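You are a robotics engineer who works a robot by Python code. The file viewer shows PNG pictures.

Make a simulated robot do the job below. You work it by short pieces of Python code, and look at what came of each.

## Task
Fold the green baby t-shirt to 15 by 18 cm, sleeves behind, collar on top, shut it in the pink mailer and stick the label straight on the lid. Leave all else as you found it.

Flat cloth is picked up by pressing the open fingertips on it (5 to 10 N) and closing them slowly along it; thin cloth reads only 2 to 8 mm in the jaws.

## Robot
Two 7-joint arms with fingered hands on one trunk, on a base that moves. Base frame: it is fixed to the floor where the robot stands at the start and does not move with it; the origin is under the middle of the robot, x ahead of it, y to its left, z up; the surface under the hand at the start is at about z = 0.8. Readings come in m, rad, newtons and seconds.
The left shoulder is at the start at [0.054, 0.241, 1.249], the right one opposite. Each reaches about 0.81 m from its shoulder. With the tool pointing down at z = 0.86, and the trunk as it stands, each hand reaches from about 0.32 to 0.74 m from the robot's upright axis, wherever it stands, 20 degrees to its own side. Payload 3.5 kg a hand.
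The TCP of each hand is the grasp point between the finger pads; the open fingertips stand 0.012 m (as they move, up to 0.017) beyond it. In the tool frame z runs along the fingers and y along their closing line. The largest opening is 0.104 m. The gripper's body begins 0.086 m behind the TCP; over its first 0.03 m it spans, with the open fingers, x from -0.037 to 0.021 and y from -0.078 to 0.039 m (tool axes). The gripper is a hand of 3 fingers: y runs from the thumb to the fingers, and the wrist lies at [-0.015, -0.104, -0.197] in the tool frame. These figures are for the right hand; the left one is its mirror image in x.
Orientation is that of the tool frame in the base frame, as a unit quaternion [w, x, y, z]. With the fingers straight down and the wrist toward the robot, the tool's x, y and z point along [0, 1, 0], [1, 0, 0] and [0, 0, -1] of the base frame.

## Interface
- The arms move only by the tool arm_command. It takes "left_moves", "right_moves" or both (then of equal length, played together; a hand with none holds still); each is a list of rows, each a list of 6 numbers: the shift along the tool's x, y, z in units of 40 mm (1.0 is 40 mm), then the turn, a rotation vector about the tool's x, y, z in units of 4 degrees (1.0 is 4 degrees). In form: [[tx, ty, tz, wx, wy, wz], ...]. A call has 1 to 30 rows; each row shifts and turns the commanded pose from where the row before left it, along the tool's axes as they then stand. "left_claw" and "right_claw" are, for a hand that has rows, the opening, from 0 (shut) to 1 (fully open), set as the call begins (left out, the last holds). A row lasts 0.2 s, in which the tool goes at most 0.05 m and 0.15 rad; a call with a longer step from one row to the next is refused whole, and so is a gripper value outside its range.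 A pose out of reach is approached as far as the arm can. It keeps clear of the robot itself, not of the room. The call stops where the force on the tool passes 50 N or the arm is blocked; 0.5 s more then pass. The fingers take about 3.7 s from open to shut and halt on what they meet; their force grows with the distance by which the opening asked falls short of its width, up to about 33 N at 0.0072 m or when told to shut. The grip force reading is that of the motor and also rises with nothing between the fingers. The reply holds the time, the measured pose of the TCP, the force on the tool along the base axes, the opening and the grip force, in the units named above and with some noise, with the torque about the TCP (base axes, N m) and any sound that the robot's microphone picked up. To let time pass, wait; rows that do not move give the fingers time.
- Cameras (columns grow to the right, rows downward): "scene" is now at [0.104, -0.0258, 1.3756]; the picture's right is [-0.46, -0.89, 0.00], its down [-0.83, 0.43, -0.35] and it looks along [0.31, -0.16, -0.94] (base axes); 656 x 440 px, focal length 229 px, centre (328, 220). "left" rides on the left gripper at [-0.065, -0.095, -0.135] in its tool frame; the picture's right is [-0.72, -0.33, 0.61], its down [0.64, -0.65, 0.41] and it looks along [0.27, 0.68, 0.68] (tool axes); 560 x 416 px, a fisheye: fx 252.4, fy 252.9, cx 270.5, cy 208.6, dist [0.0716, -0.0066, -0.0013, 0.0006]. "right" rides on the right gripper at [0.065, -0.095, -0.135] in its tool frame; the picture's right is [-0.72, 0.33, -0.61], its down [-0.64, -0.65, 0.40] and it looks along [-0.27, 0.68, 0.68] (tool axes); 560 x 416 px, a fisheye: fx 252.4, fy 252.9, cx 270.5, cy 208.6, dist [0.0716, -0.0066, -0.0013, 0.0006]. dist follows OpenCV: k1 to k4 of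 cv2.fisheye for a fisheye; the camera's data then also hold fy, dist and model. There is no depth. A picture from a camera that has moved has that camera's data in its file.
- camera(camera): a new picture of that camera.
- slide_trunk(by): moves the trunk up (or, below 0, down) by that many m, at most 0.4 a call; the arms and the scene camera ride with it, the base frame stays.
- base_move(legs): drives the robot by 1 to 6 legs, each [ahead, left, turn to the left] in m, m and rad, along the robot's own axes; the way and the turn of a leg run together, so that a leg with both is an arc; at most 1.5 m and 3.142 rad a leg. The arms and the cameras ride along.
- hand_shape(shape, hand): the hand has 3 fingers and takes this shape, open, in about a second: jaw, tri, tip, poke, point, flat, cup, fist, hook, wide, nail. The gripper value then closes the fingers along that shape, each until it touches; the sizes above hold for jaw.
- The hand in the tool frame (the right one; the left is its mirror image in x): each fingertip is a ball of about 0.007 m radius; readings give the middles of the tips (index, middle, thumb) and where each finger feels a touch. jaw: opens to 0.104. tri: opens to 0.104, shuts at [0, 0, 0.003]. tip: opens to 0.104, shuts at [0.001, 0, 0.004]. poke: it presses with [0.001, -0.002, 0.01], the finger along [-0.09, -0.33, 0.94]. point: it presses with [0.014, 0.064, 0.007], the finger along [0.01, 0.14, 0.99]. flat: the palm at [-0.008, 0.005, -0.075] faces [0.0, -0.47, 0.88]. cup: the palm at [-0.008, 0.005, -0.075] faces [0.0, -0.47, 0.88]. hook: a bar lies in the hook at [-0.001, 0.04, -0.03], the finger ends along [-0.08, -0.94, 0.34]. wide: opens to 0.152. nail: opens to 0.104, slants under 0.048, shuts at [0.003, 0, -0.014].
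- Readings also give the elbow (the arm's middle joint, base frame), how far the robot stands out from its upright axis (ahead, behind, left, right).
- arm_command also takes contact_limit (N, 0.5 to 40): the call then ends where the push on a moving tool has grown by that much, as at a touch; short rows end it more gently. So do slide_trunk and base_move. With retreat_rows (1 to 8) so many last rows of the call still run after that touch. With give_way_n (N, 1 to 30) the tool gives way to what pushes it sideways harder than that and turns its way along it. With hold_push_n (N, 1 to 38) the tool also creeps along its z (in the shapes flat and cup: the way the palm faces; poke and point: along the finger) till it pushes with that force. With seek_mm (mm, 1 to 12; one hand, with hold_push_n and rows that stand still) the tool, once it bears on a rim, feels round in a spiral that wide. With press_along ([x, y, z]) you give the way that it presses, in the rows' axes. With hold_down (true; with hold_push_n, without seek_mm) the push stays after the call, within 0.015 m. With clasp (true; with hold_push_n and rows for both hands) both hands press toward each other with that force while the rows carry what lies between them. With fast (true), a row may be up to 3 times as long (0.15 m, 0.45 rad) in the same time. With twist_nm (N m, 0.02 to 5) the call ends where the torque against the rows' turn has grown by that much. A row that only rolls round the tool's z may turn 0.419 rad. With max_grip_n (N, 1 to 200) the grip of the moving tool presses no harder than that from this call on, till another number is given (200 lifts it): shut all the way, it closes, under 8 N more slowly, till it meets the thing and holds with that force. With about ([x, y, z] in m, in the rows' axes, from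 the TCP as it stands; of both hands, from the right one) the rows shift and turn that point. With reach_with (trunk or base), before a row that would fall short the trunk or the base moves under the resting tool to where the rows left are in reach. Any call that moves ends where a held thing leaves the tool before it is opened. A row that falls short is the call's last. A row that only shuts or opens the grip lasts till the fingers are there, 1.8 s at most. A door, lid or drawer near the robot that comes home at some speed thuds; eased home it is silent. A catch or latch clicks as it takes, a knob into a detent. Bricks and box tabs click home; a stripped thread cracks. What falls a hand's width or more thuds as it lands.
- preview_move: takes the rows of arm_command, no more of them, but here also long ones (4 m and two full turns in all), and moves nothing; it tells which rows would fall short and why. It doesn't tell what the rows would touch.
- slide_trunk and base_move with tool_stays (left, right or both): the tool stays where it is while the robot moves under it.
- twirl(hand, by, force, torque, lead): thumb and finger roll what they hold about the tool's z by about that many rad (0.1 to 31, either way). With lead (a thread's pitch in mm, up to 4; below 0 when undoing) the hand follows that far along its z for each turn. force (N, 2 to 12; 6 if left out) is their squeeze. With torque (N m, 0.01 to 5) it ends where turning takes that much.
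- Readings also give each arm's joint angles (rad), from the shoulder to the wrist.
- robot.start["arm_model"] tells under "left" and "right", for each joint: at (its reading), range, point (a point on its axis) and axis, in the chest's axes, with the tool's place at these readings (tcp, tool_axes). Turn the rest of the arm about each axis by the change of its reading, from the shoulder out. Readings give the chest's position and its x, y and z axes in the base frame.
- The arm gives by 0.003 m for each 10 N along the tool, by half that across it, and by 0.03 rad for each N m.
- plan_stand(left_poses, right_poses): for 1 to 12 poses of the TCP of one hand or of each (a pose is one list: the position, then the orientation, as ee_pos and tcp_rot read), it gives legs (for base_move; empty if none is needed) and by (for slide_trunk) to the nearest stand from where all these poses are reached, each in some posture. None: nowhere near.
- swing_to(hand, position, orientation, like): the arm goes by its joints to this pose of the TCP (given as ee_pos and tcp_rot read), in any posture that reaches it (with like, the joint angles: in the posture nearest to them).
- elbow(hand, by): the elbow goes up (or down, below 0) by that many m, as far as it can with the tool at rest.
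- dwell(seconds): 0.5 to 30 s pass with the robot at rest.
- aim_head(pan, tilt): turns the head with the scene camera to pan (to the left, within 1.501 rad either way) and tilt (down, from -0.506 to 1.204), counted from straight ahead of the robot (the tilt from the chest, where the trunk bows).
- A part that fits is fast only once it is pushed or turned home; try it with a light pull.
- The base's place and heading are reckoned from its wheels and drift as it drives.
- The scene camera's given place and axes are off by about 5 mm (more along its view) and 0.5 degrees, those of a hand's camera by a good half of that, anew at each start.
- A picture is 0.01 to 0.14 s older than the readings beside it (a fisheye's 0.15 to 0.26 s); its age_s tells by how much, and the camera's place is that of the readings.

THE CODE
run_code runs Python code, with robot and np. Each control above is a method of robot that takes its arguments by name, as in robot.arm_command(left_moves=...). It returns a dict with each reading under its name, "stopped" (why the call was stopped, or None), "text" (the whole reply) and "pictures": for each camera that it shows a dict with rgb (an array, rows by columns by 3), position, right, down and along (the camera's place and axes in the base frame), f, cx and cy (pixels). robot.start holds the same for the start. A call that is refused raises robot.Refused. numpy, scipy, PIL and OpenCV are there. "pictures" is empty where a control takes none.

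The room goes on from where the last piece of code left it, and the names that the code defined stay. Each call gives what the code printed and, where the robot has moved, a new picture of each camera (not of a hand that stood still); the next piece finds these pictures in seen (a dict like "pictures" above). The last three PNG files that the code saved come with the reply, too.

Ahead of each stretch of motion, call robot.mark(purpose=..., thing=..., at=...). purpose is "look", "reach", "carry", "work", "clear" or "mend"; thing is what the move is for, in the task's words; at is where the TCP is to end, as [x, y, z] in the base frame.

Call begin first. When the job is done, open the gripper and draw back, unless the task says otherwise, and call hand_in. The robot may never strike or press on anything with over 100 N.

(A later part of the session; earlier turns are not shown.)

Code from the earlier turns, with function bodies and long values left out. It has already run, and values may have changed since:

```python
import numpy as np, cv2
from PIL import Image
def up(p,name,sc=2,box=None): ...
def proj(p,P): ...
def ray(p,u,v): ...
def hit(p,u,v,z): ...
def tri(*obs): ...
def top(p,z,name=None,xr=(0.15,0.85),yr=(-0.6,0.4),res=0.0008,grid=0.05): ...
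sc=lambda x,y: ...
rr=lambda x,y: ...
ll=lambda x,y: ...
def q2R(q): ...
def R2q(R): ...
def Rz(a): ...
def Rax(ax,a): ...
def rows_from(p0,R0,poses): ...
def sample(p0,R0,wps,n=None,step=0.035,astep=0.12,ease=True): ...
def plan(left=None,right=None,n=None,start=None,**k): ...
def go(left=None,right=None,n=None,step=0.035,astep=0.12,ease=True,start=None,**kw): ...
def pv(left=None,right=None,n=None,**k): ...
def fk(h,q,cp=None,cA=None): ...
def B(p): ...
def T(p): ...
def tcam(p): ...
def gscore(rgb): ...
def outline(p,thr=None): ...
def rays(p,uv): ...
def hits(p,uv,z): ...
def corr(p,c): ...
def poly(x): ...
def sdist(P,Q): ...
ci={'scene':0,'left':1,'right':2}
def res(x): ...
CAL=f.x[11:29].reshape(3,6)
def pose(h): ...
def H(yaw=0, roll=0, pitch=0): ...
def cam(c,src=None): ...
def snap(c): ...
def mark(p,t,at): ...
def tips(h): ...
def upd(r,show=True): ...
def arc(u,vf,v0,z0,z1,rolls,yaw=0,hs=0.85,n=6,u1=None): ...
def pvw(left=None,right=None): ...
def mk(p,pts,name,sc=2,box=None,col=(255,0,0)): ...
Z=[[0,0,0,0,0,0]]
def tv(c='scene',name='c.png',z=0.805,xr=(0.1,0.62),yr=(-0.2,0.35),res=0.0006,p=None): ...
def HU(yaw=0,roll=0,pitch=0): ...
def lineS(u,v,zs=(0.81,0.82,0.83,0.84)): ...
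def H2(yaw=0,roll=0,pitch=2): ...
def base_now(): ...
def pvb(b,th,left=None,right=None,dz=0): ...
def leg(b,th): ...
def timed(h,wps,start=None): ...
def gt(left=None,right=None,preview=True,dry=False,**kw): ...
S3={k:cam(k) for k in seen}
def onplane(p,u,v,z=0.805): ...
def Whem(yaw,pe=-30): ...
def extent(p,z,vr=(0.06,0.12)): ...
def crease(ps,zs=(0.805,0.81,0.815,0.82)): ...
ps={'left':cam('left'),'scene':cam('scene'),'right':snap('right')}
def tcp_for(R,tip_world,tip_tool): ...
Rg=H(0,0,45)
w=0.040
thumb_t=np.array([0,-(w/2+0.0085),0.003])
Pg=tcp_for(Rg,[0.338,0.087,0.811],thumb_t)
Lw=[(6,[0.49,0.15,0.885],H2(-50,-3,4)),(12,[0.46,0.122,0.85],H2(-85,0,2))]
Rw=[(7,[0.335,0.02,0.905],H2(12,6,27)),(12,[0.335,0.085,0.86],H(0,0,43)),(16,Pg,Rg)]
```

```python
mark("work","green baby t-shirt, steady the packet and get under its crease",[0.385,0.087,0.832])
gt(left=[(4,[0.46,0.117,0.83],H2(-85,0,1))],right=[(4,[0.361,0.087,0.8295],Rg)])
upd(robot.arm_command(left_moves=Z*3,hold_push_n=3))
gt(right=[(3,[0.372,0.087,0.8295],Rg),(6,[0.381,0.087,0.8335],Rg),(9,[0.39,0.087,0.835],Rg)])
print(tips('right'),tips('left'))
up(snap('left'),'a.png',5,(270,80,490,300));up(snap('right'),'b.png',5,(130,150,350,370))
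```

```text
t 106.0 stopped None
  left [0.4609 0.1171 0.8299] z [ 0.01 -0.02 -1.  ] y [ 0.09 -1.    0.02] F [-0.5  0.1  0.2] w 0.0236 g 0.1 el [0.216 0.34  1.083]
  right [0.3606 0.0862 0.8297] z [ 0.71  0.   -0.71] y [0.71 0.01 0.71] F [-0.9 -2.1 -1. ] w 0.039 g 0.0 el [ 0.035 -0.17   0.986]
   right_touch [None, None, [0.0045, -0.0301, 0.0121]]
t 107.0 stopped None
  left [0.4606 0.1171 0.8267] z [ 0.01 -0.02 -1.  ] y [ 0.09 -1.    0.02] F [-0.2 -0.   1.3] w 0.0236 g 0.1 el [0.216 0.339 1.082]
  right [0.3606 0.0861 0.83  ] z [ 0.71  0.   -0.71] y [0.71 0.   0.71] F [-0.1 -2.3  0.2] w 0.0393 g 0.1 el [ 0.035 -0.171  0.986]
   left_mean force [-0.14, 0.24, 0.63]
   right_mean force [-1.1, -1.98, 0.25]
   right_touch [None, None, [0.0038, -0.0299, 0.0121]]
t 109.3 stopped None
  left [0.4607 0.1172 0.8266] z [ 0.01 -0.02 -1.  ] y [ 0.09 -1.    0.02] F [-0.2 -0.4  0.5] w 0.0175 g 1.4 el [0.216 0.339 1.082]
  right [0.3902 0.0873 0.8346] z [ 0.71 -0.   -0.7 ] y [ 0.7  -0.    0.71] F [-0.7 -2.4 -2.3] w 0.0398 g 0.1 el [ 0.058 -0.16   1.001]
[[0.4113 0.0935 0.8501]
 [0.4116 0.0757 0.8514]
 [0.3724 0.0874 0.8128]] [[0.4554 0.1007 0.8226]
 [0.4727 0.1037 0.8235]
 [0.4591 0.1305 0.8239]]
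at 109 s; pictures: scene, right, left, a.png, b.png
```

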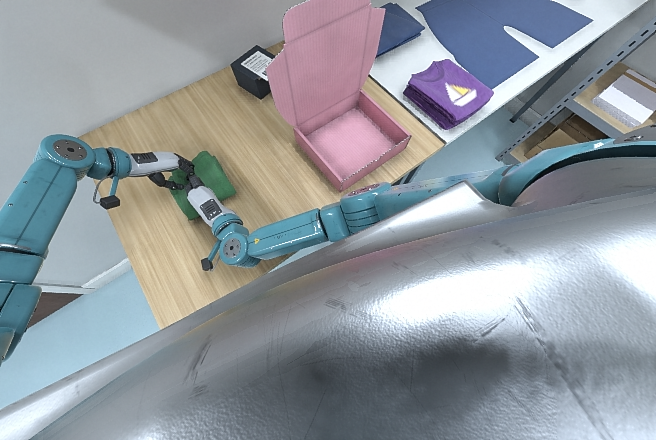

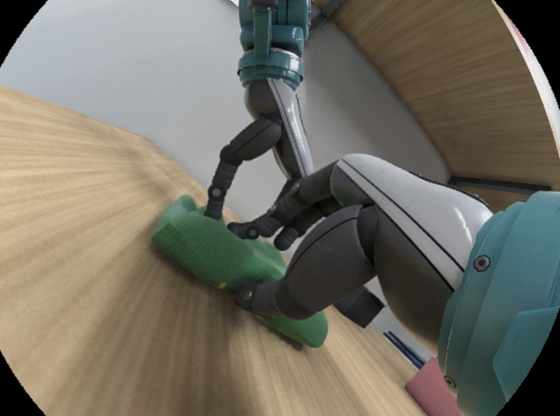

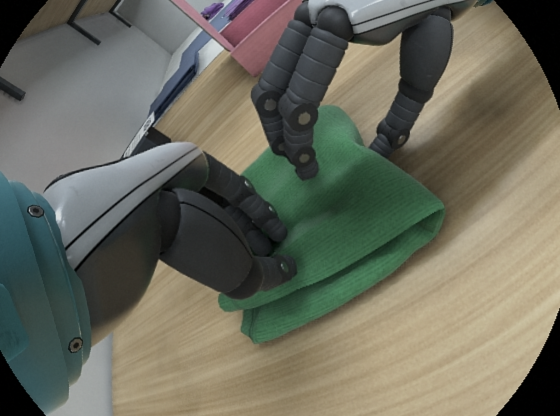

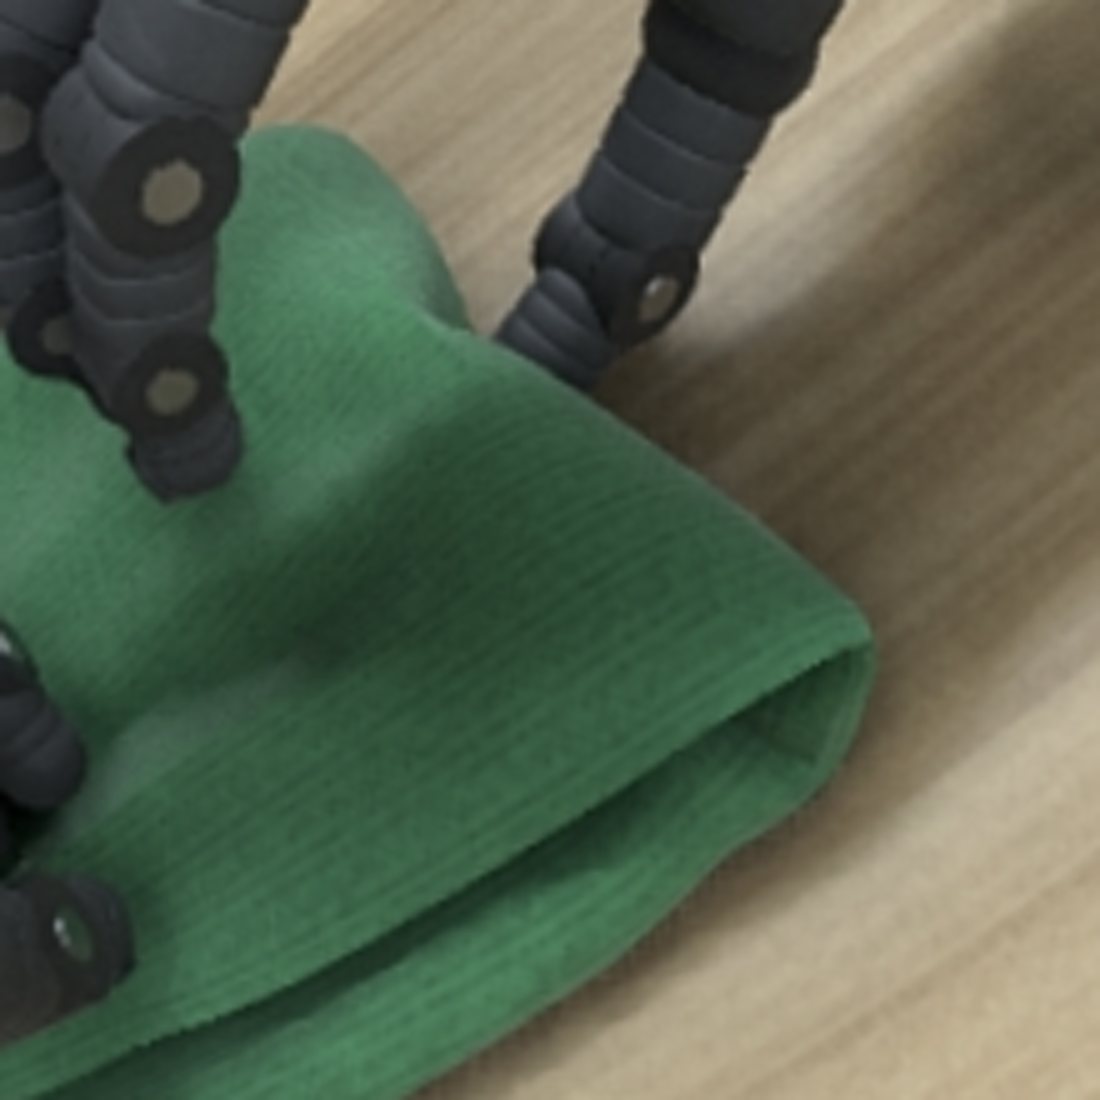

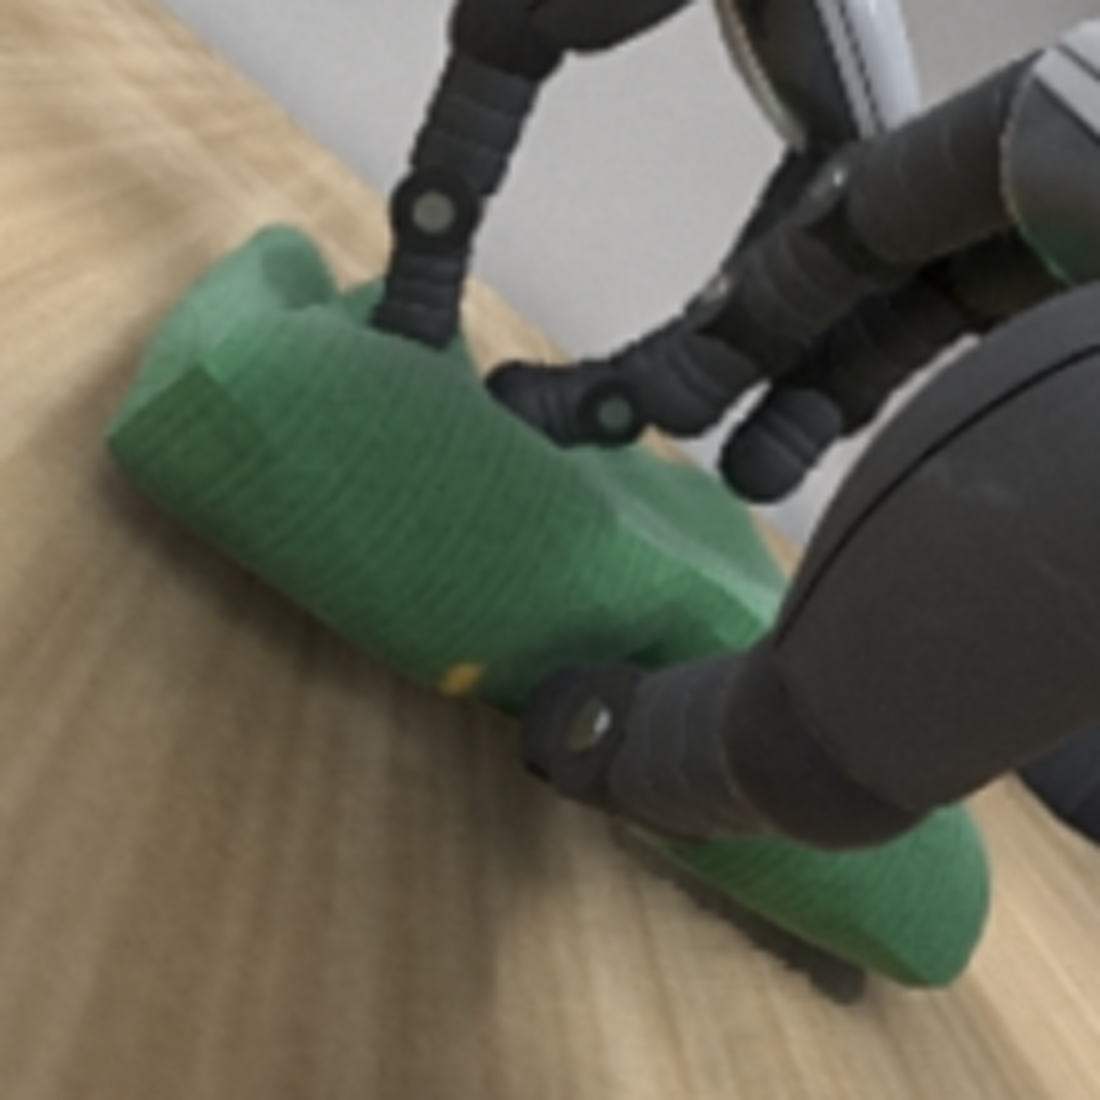

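```python
gt(right=[(4,[0.391,0.087,0.847],Rg),(8,[0.396,0.087,0.855],Rg)])
print(tips('right'),tips('left'))
up(snap('left'),'a.png',5,(270,60,490,280));up(snap('right'),'b.png',5,(130,150,350,370))
```

```text
t 111.1 stopped None
  left [0.4607 0.1171 0.8265] z [ 0.01 -0.02 -1.  ] y [ 0.09 -1.    0.02] F [ 0.  -0.1  0.5] w 0.0184 g 0.4 el [0.216 0.339 1.082]
  right [0.3966 0.0865 0.8547] z [ 0.71  0.   -0.7 ] y [ 0.7  -0.    0.71] F [-0.7 -2.3 -2.9] w 0.0398 g 0.1 el [ 0.063 -0.167  1.003]
[[0.4178 0.0928 0.8702]
 [0.418  0.075  0.8715]
 [0.3788 0.0866 0.8329]] [[0.4554 0.1006 0.8225]
 [0.4727 0.1036 0.8234]
 [0.4591 0.1324 0.8233]]
at 111 s; pictures: scene, right, a.png, b.png
```

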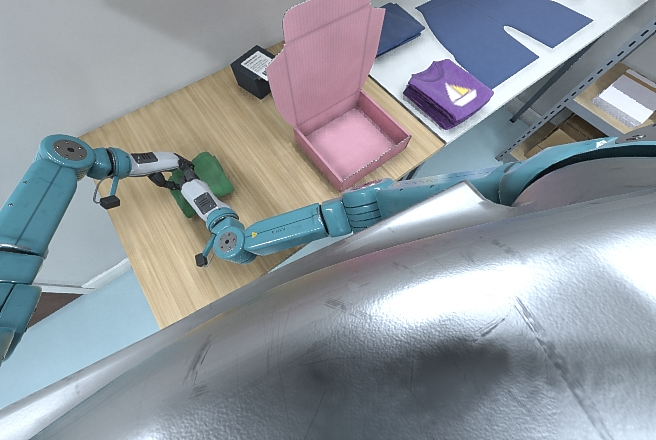

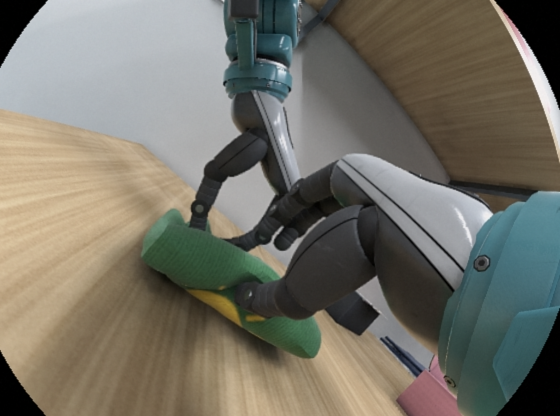

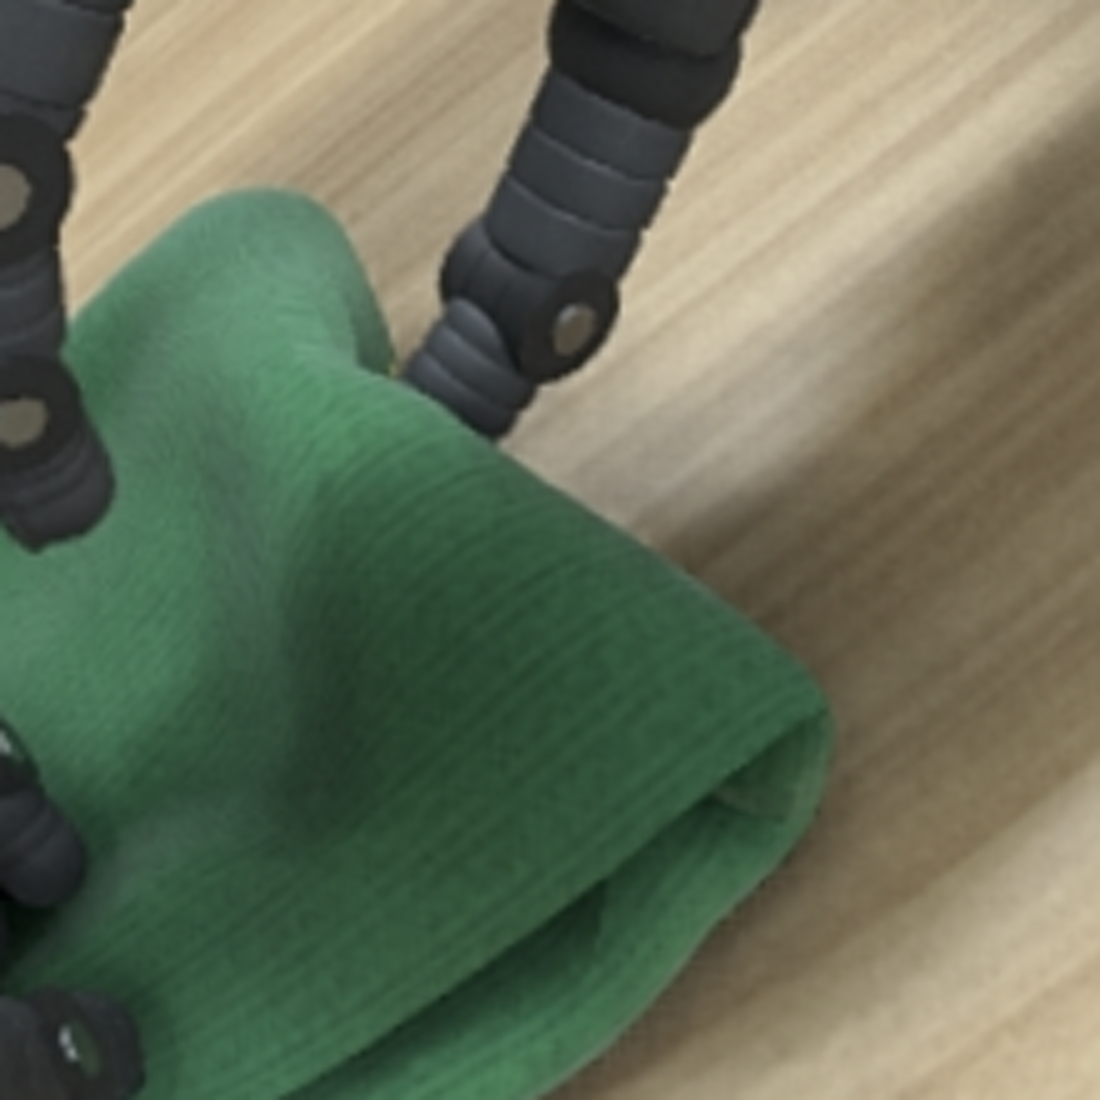

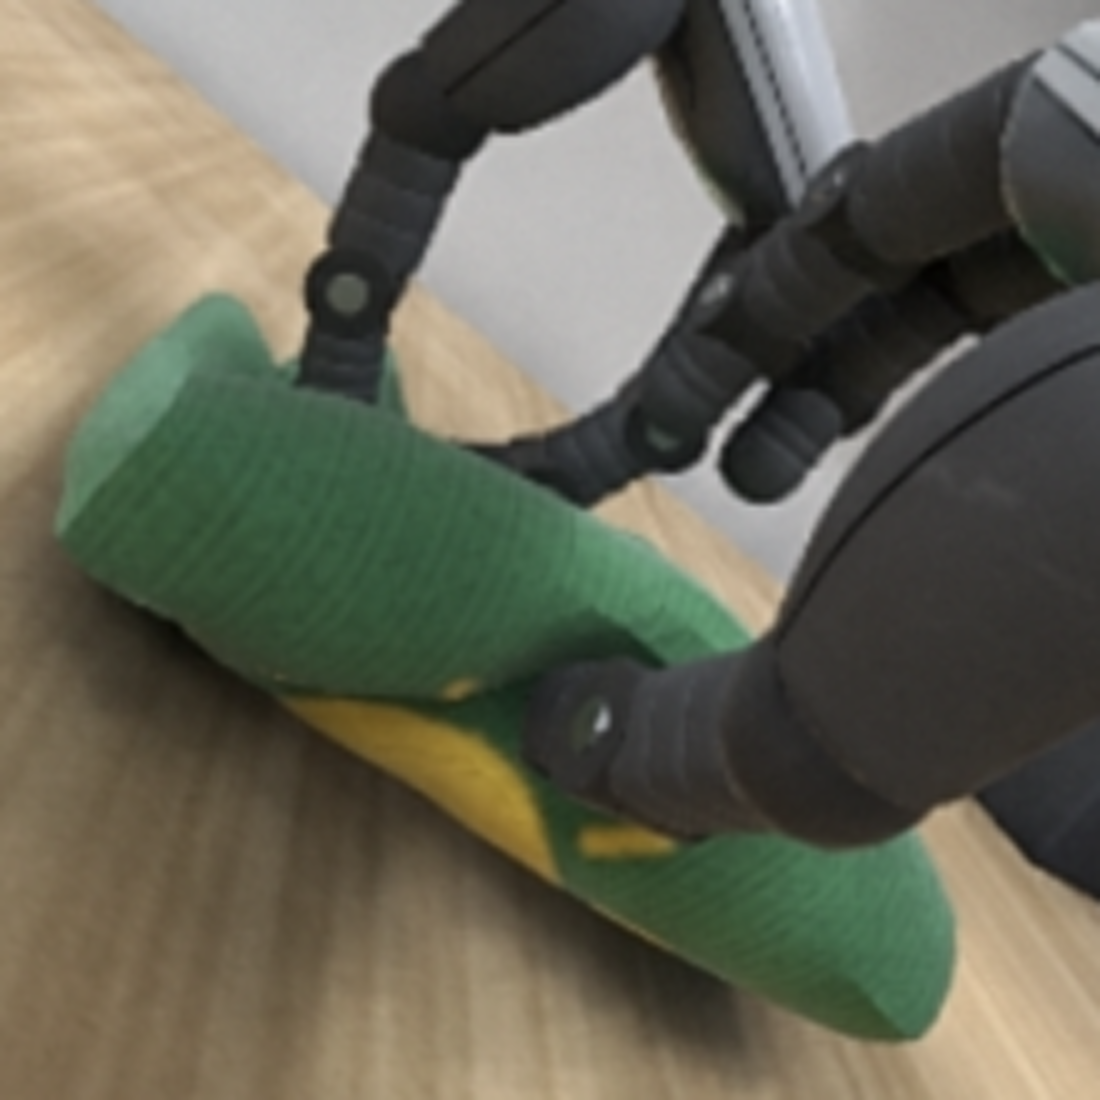

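```python
import os,glob
print(os.getcwd());fs=sorted(glob.glob('**/*',recursive=True));print(len(fs),fs[:80])
b,th=base_now()
ang=np.linspace(0,2*np.pi,60)
def ring(c,r=0.25,z=0.0): return np.c_[c[0]+r*np.cos(ang),c[1]+r*np.sin(ang),np.full(60,z)]
top(S3['left'],0.0,'a.png',xr=(-1.2,0.3),yr=(-0.9,0.9),res=0.002,grid=0.1);top(S3['right'],0.0,'b.png',xr=(-1.2,0.3),yr=(-0.9,0.9),res=0.002,grid=0.1);
```

```text
/workdir/runs/start0
404 ['a.png', 'b.png', 'c.png', 'now.json', 'pics', 'pics/000_left.json', 'pics/000_left.png', 'pics/000_right.json', 'pics/000_right.png', 'pics/000_scene.json', 'pics/000_scene.png', 'pics/001_left.json', 'pics/001_left.png', 'pics/001_right.json', 'pics/001_right.png', 'pics/001_scene.json', 'pics/001_scene.png', 'pics/003_left.json', 'pics/003_left.png', 'pics/003_right.json', 'pics/003_right.png', 'pics/003_scene.json', 'pics/003_scene.png', 'pics/006_left.json', 'pics/006_left.png', 'pics/006_right.json', 'pics/006_right.png', 'pics/006_scene.json', 'pics/006_scene.png', 'pics/010_left.json', 'pics/010_left.png', 'pics/010_right.json', 'pics/010_right.png', 'pics/010_scene.json', 'pics/010_scene.png', 'pics/012_left.json', 'pics/012_left.png', 'pics/012_right.json', 'pics/012_right.png', 'pics/012_scene.json', 'pics/012_scene.png', 'pics/015_left.json', 'pics/015_left.png', 'pics/015_right.json', 'pics/015_right.png', 'pics/015_scene.json', 'pics/015_scene.png', 'pics/017_left.json', 'pics/017_left.png', 'pics/017_right.json', 'pics/017_right.png', 'pics/017_scene.json', 'pics/017_scene.png', 'pics/019_left.json', 'pics/019_left.png', 'pics/019_right.json', 'pics/019_right.png', 'pics/019_scene.json', 'pics/019_scene.png', 'pics/022_left.json', 'pics/022_left.png', 'pics/022_right.json', 'pics/022_right.png', 'pics/022_scene.json', 'pics/022_scene.png',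 'pics/024_left.json', 'pics/024_left.png', 'pics/025_right.json', 'pics/025_right.png', 'pics/026_left.json', 'pics/026_left.png', 'pics/026_right.json', 'pics/026_right.png', 'pics/026_scene.json', 'pics/026_scene.png', 'pics/028_left.json', 'pics/028_left.png', 'pics/029_right.json', 'pics/029_right.png', 'pics/030_scene.json']
at 111 s; pictures: a.png, b.png
```

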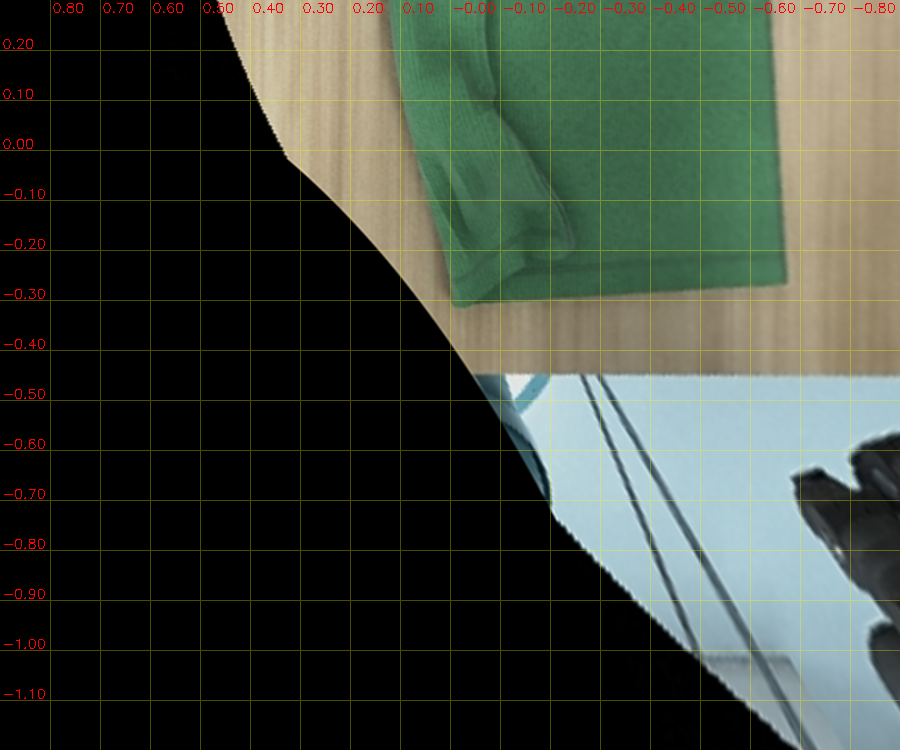

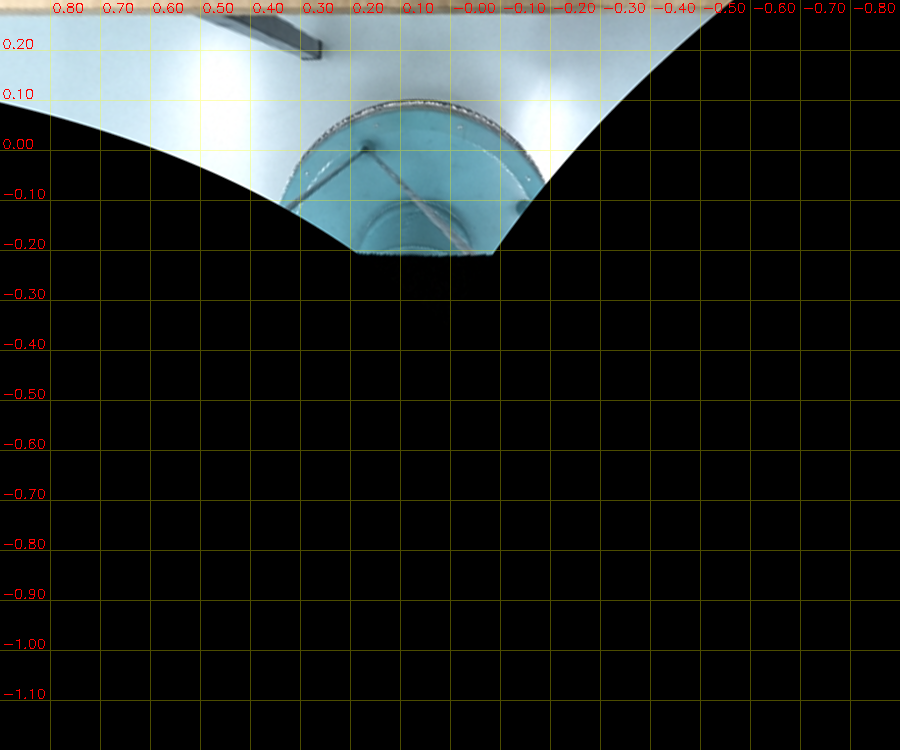

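```python
import json
def loadpic(fn):
    d=json.load(open(fn));c=fn.split('_')[-1][:-5]
    d['rgb']=np.array(Image.open(fn[:-5]+'.png').convert('RGB'))
    return c,corr(tcam(d),CAL[ci[c]])
print(list(json.load(open('pics/000_left.json')).keys()))
PL=[(fn,)+loadpic(fn) for fn in sorted(glob.glob('pics/*.json'))]
def pick(c,pos): return min([x for x in PL if x[1]==c],key=lambda x:np.linalg.norm(x[2]['position']-np.array(pos)))
a=pick('left',[0.151,0.276,0.955]);b_=pick('right',[0.2,-0.15,0.95]);print(a[0],b_[0])
top(a[2],0.0,'a.png',xr=(-1.5,0.3),yr=(-0.9,0.9),res=0.002,grid=0.1);top(b_[2],0.0,'b.png',xr=(-1.5,0.3),yr=(-0.9,0.9),res=0.002,grid=0.1);
```

```text
['position', 'right', 'down', 'along', 'f', 'cx', 'cy', 'fy', 'dist', 'model', 'age_s']
pics/052_left.json pics/109_right.json
at 111 s; pictures: a.png, b.png
```

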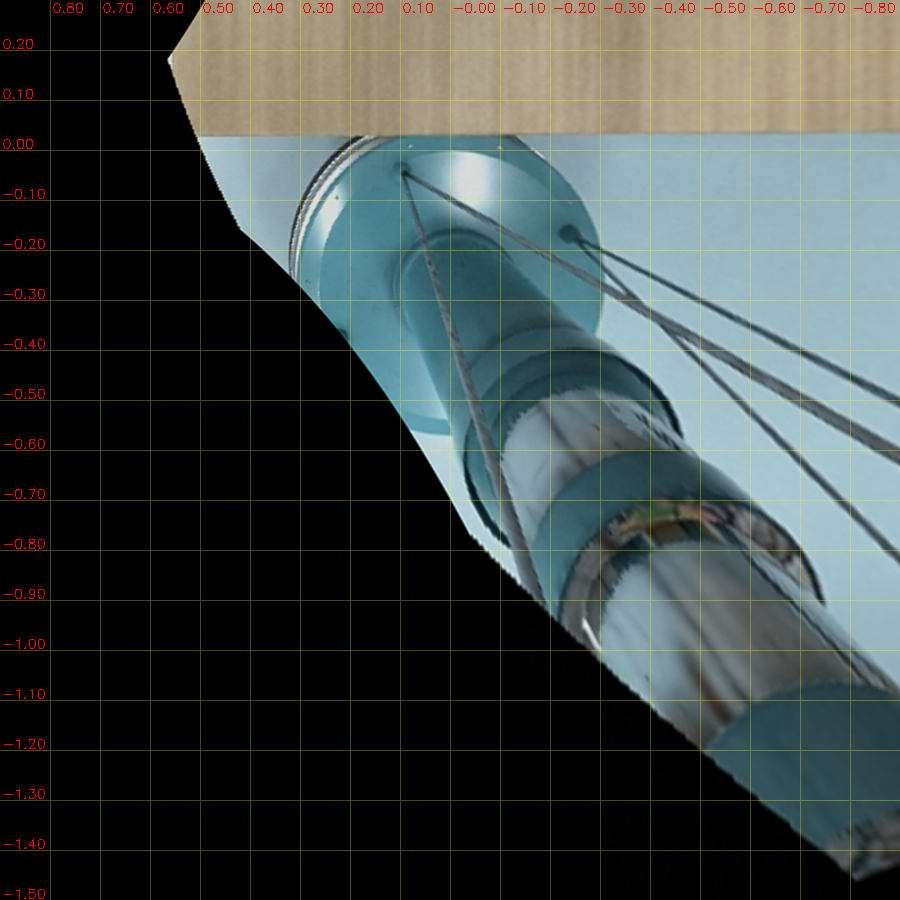

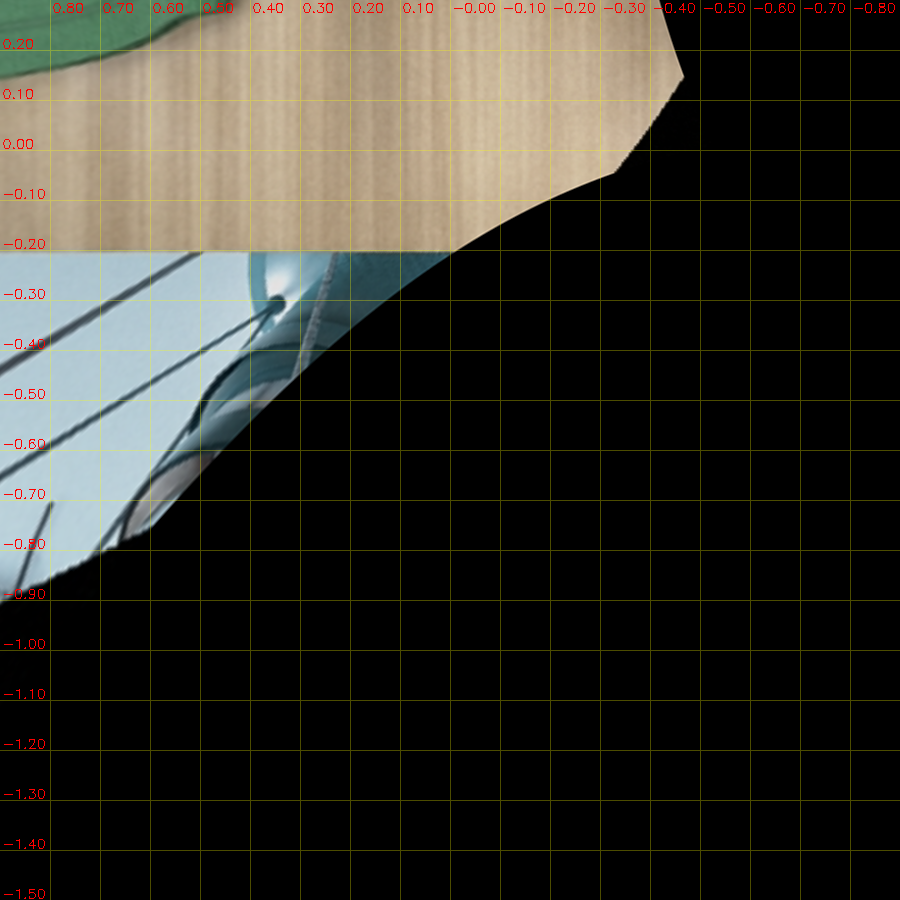

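```python
mark("clear","green baby t-shirt, crease",[0.345,0.087,0.836])
gt(right=[(3,[0.388,0.087,0.837],Rg),(7,[0.345,0.087,0.836],Rg)])
pA=snap('right');up(pA,'a.png',5,(130,150,350,370));pL=snap('left')
mark("work","green baby t-shirt, slide the packet to the table's edge",[0.20,0.117,0.823])
upd(robot.arm_command(left_moves=Z*5,hold_push_n=3.5))
pL=snap('left');b,th=base_now()
upd(robot.base_move(legs=[leg((b[0]-0.07,b[1]),th)],contact_limit=12))
up(snap('right'),'b.png',5,(130,150,350,370))
pL2=snap('left');Image.fromarray(np.hstack([cv2.resize(p['rgb'][80:380,190:490],None,fx=2.5,fy=2.5,interpolation=cv2.INTER_CUBIC) for p in(pL,pL2)])).save('c.png')
```

```text
t 113.6 stopped None
  left [0.4607 0.1171 0.8265] z [ 0.01 -0.02 -1.  ] y [ 0.09 -1.    0.02] F [-0.  -0.3  0.7] w 0.0184 g 0.8 el [0.216 0.339 1.082]
  right [0.3455 0.0871 0.8363] z [ 0.7  -0.   -0.71] y [0.71 0.   0.7 ] F [ 0.  -1.9 -2.9] w 0.0398 g 0.1 el [ 0.034 -0.178  0.984]
t 114.8 stopped None
  left [0.4606 0.1174 0.823 ] z [ 0.01 -0.02 -1.  ] y [ 0.09 -1.    0.02] F [-0.2  0.5  1.4] w 0.0184 g 0.7 el [0.215 0.336 1.081]
  right [0.3455 0.0869 0.8363] z [ 0.7  -0.   -0.71] y [0.71 0.   0.7 ] F [-0.2 -2.2 -2.7] w 0.0398 g 0.1 el [ 0.034 -0.178  0.984]
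   left_mean force [-0.35, 0.07, 1.02]
   right_mean force [-0.49, -1.96, -2.66]
t 116.9 stopped None
  left [0.3914 0.1174 0.823 ] z [ 0.01 -0.02 -1.  ] y [ 0.09 -1.    0.02] F [0.5 0.2 1.2] w 0.0184 g 1.1 el [0.146 0.337 1.081]
  right [0.2761 0.0874 0.8368] z [ 0.7  -0.   -0.71] y [0.71 0.   0.7 ] F [-0.2 -2.1 -2.9] w 0.0398 g 0.0 el [-0.035 -0.177  0.984]
at 117 s; pictures: scene, right, left, a.png, b.png, c.png
```

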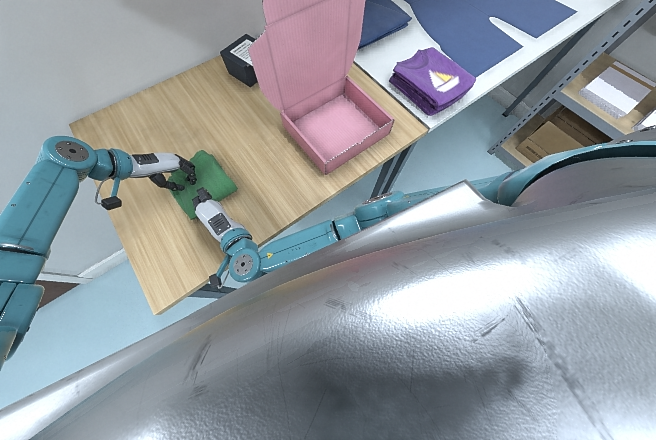

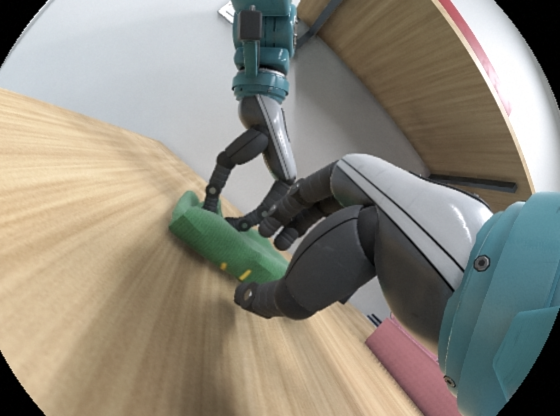

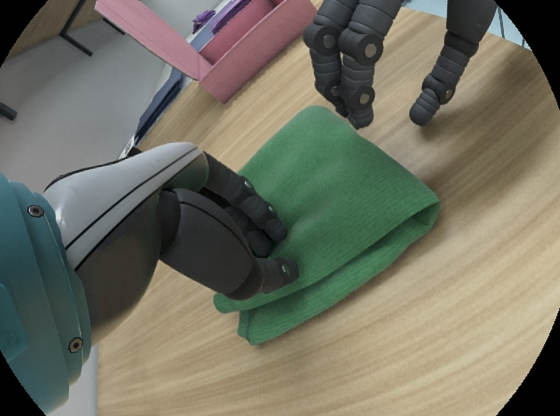

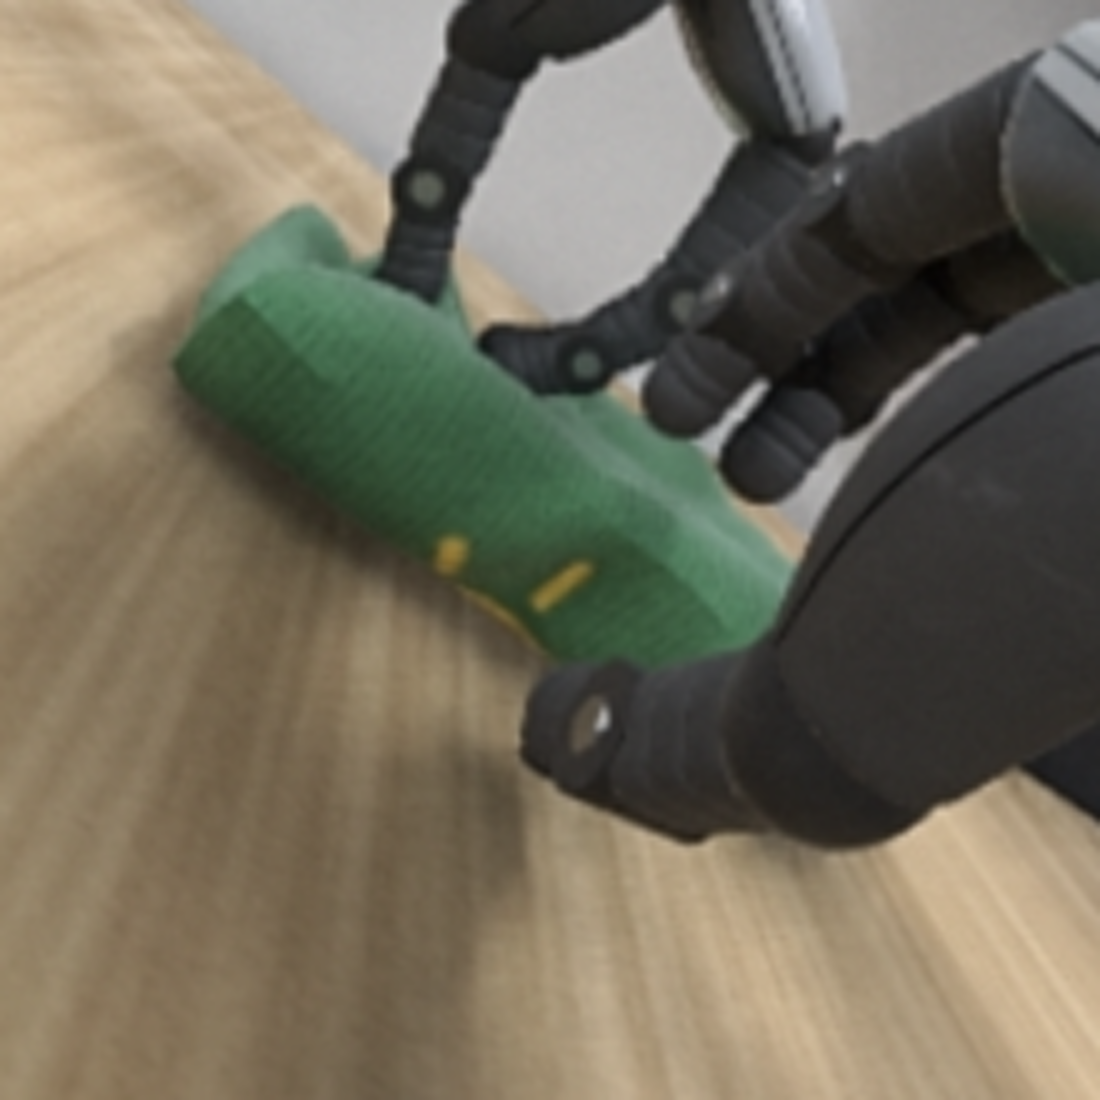

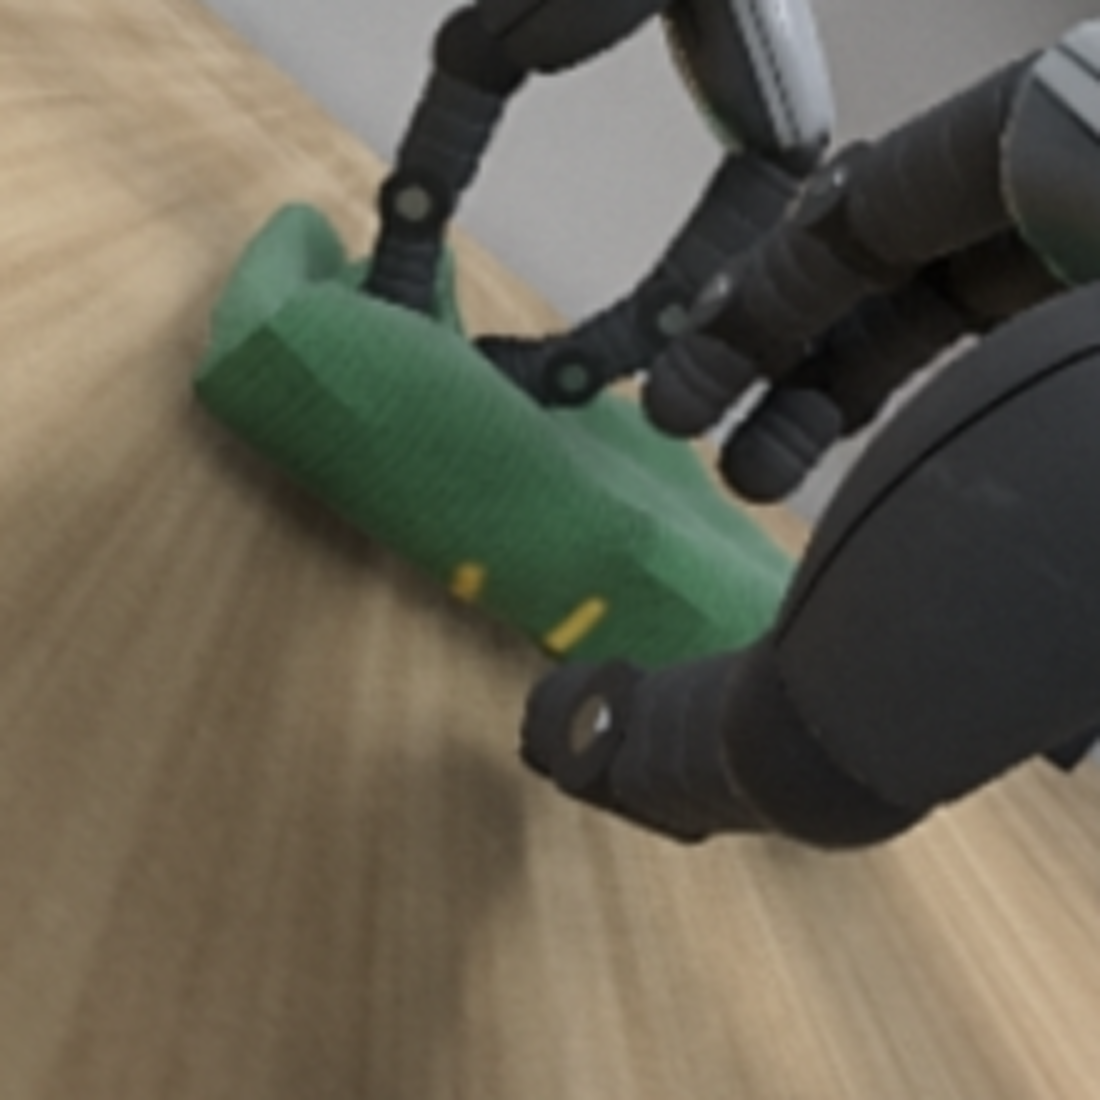

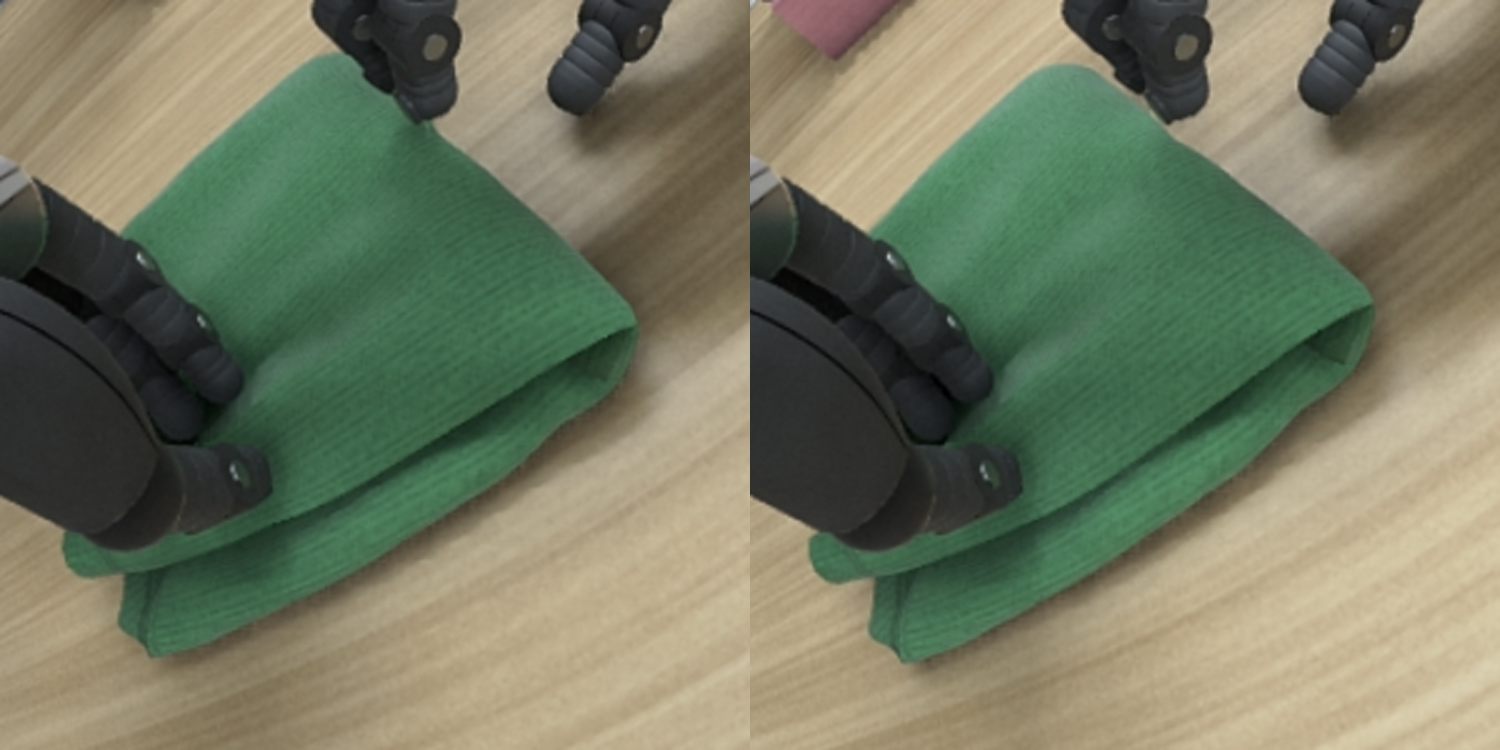

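```python
crease({'left':cam('left')},(0.81,0.82))
b,th=base_now()
upd(robot.base_move(legs=[leg((b[0]-0.198,b[1]),th)],contact_limit=12))
print(base_now())
up(snap('right'),'b.png',5,(130,150,350,370));p=snap('left');up(p,'a.png',3,(190,60,520,380));tv(p=p,z=0.80,xr=(0.03,0.33),yr=(-0.05,0.25),res=0.0003)
```

```text
left [0.3172 0.2069 0.953 ] [(0.81, 0.2873, 0.2967, 0.285), (0.82, 0.2903, 0.2992, 0.2873)]
t 121.4 stopped None
  left [0.1953 0.1158 0.8233] z [ 0.01 -0.02 -1.  ] y [ 0.09 -1.    0.02] F [ 0.3 -0.2  1.4] w 0.0184 g 0.2 el [-0.049  0.336  1.081]
  right [0.0796 0.0864 0.8368] z [ 0.7  -0.   -0.71] y [ 0.71 -0.    0.7 ] F [-0.1 -2.3 -2.4] w 0.0398 g 0.1 el [-0.232 -0.176  0.984]
(array([-0.3836,  0.0344,  0.    ]), -10.417043932013401)
at 121 s; pictures: scene, right, left, b.png, a.png, c.png
```

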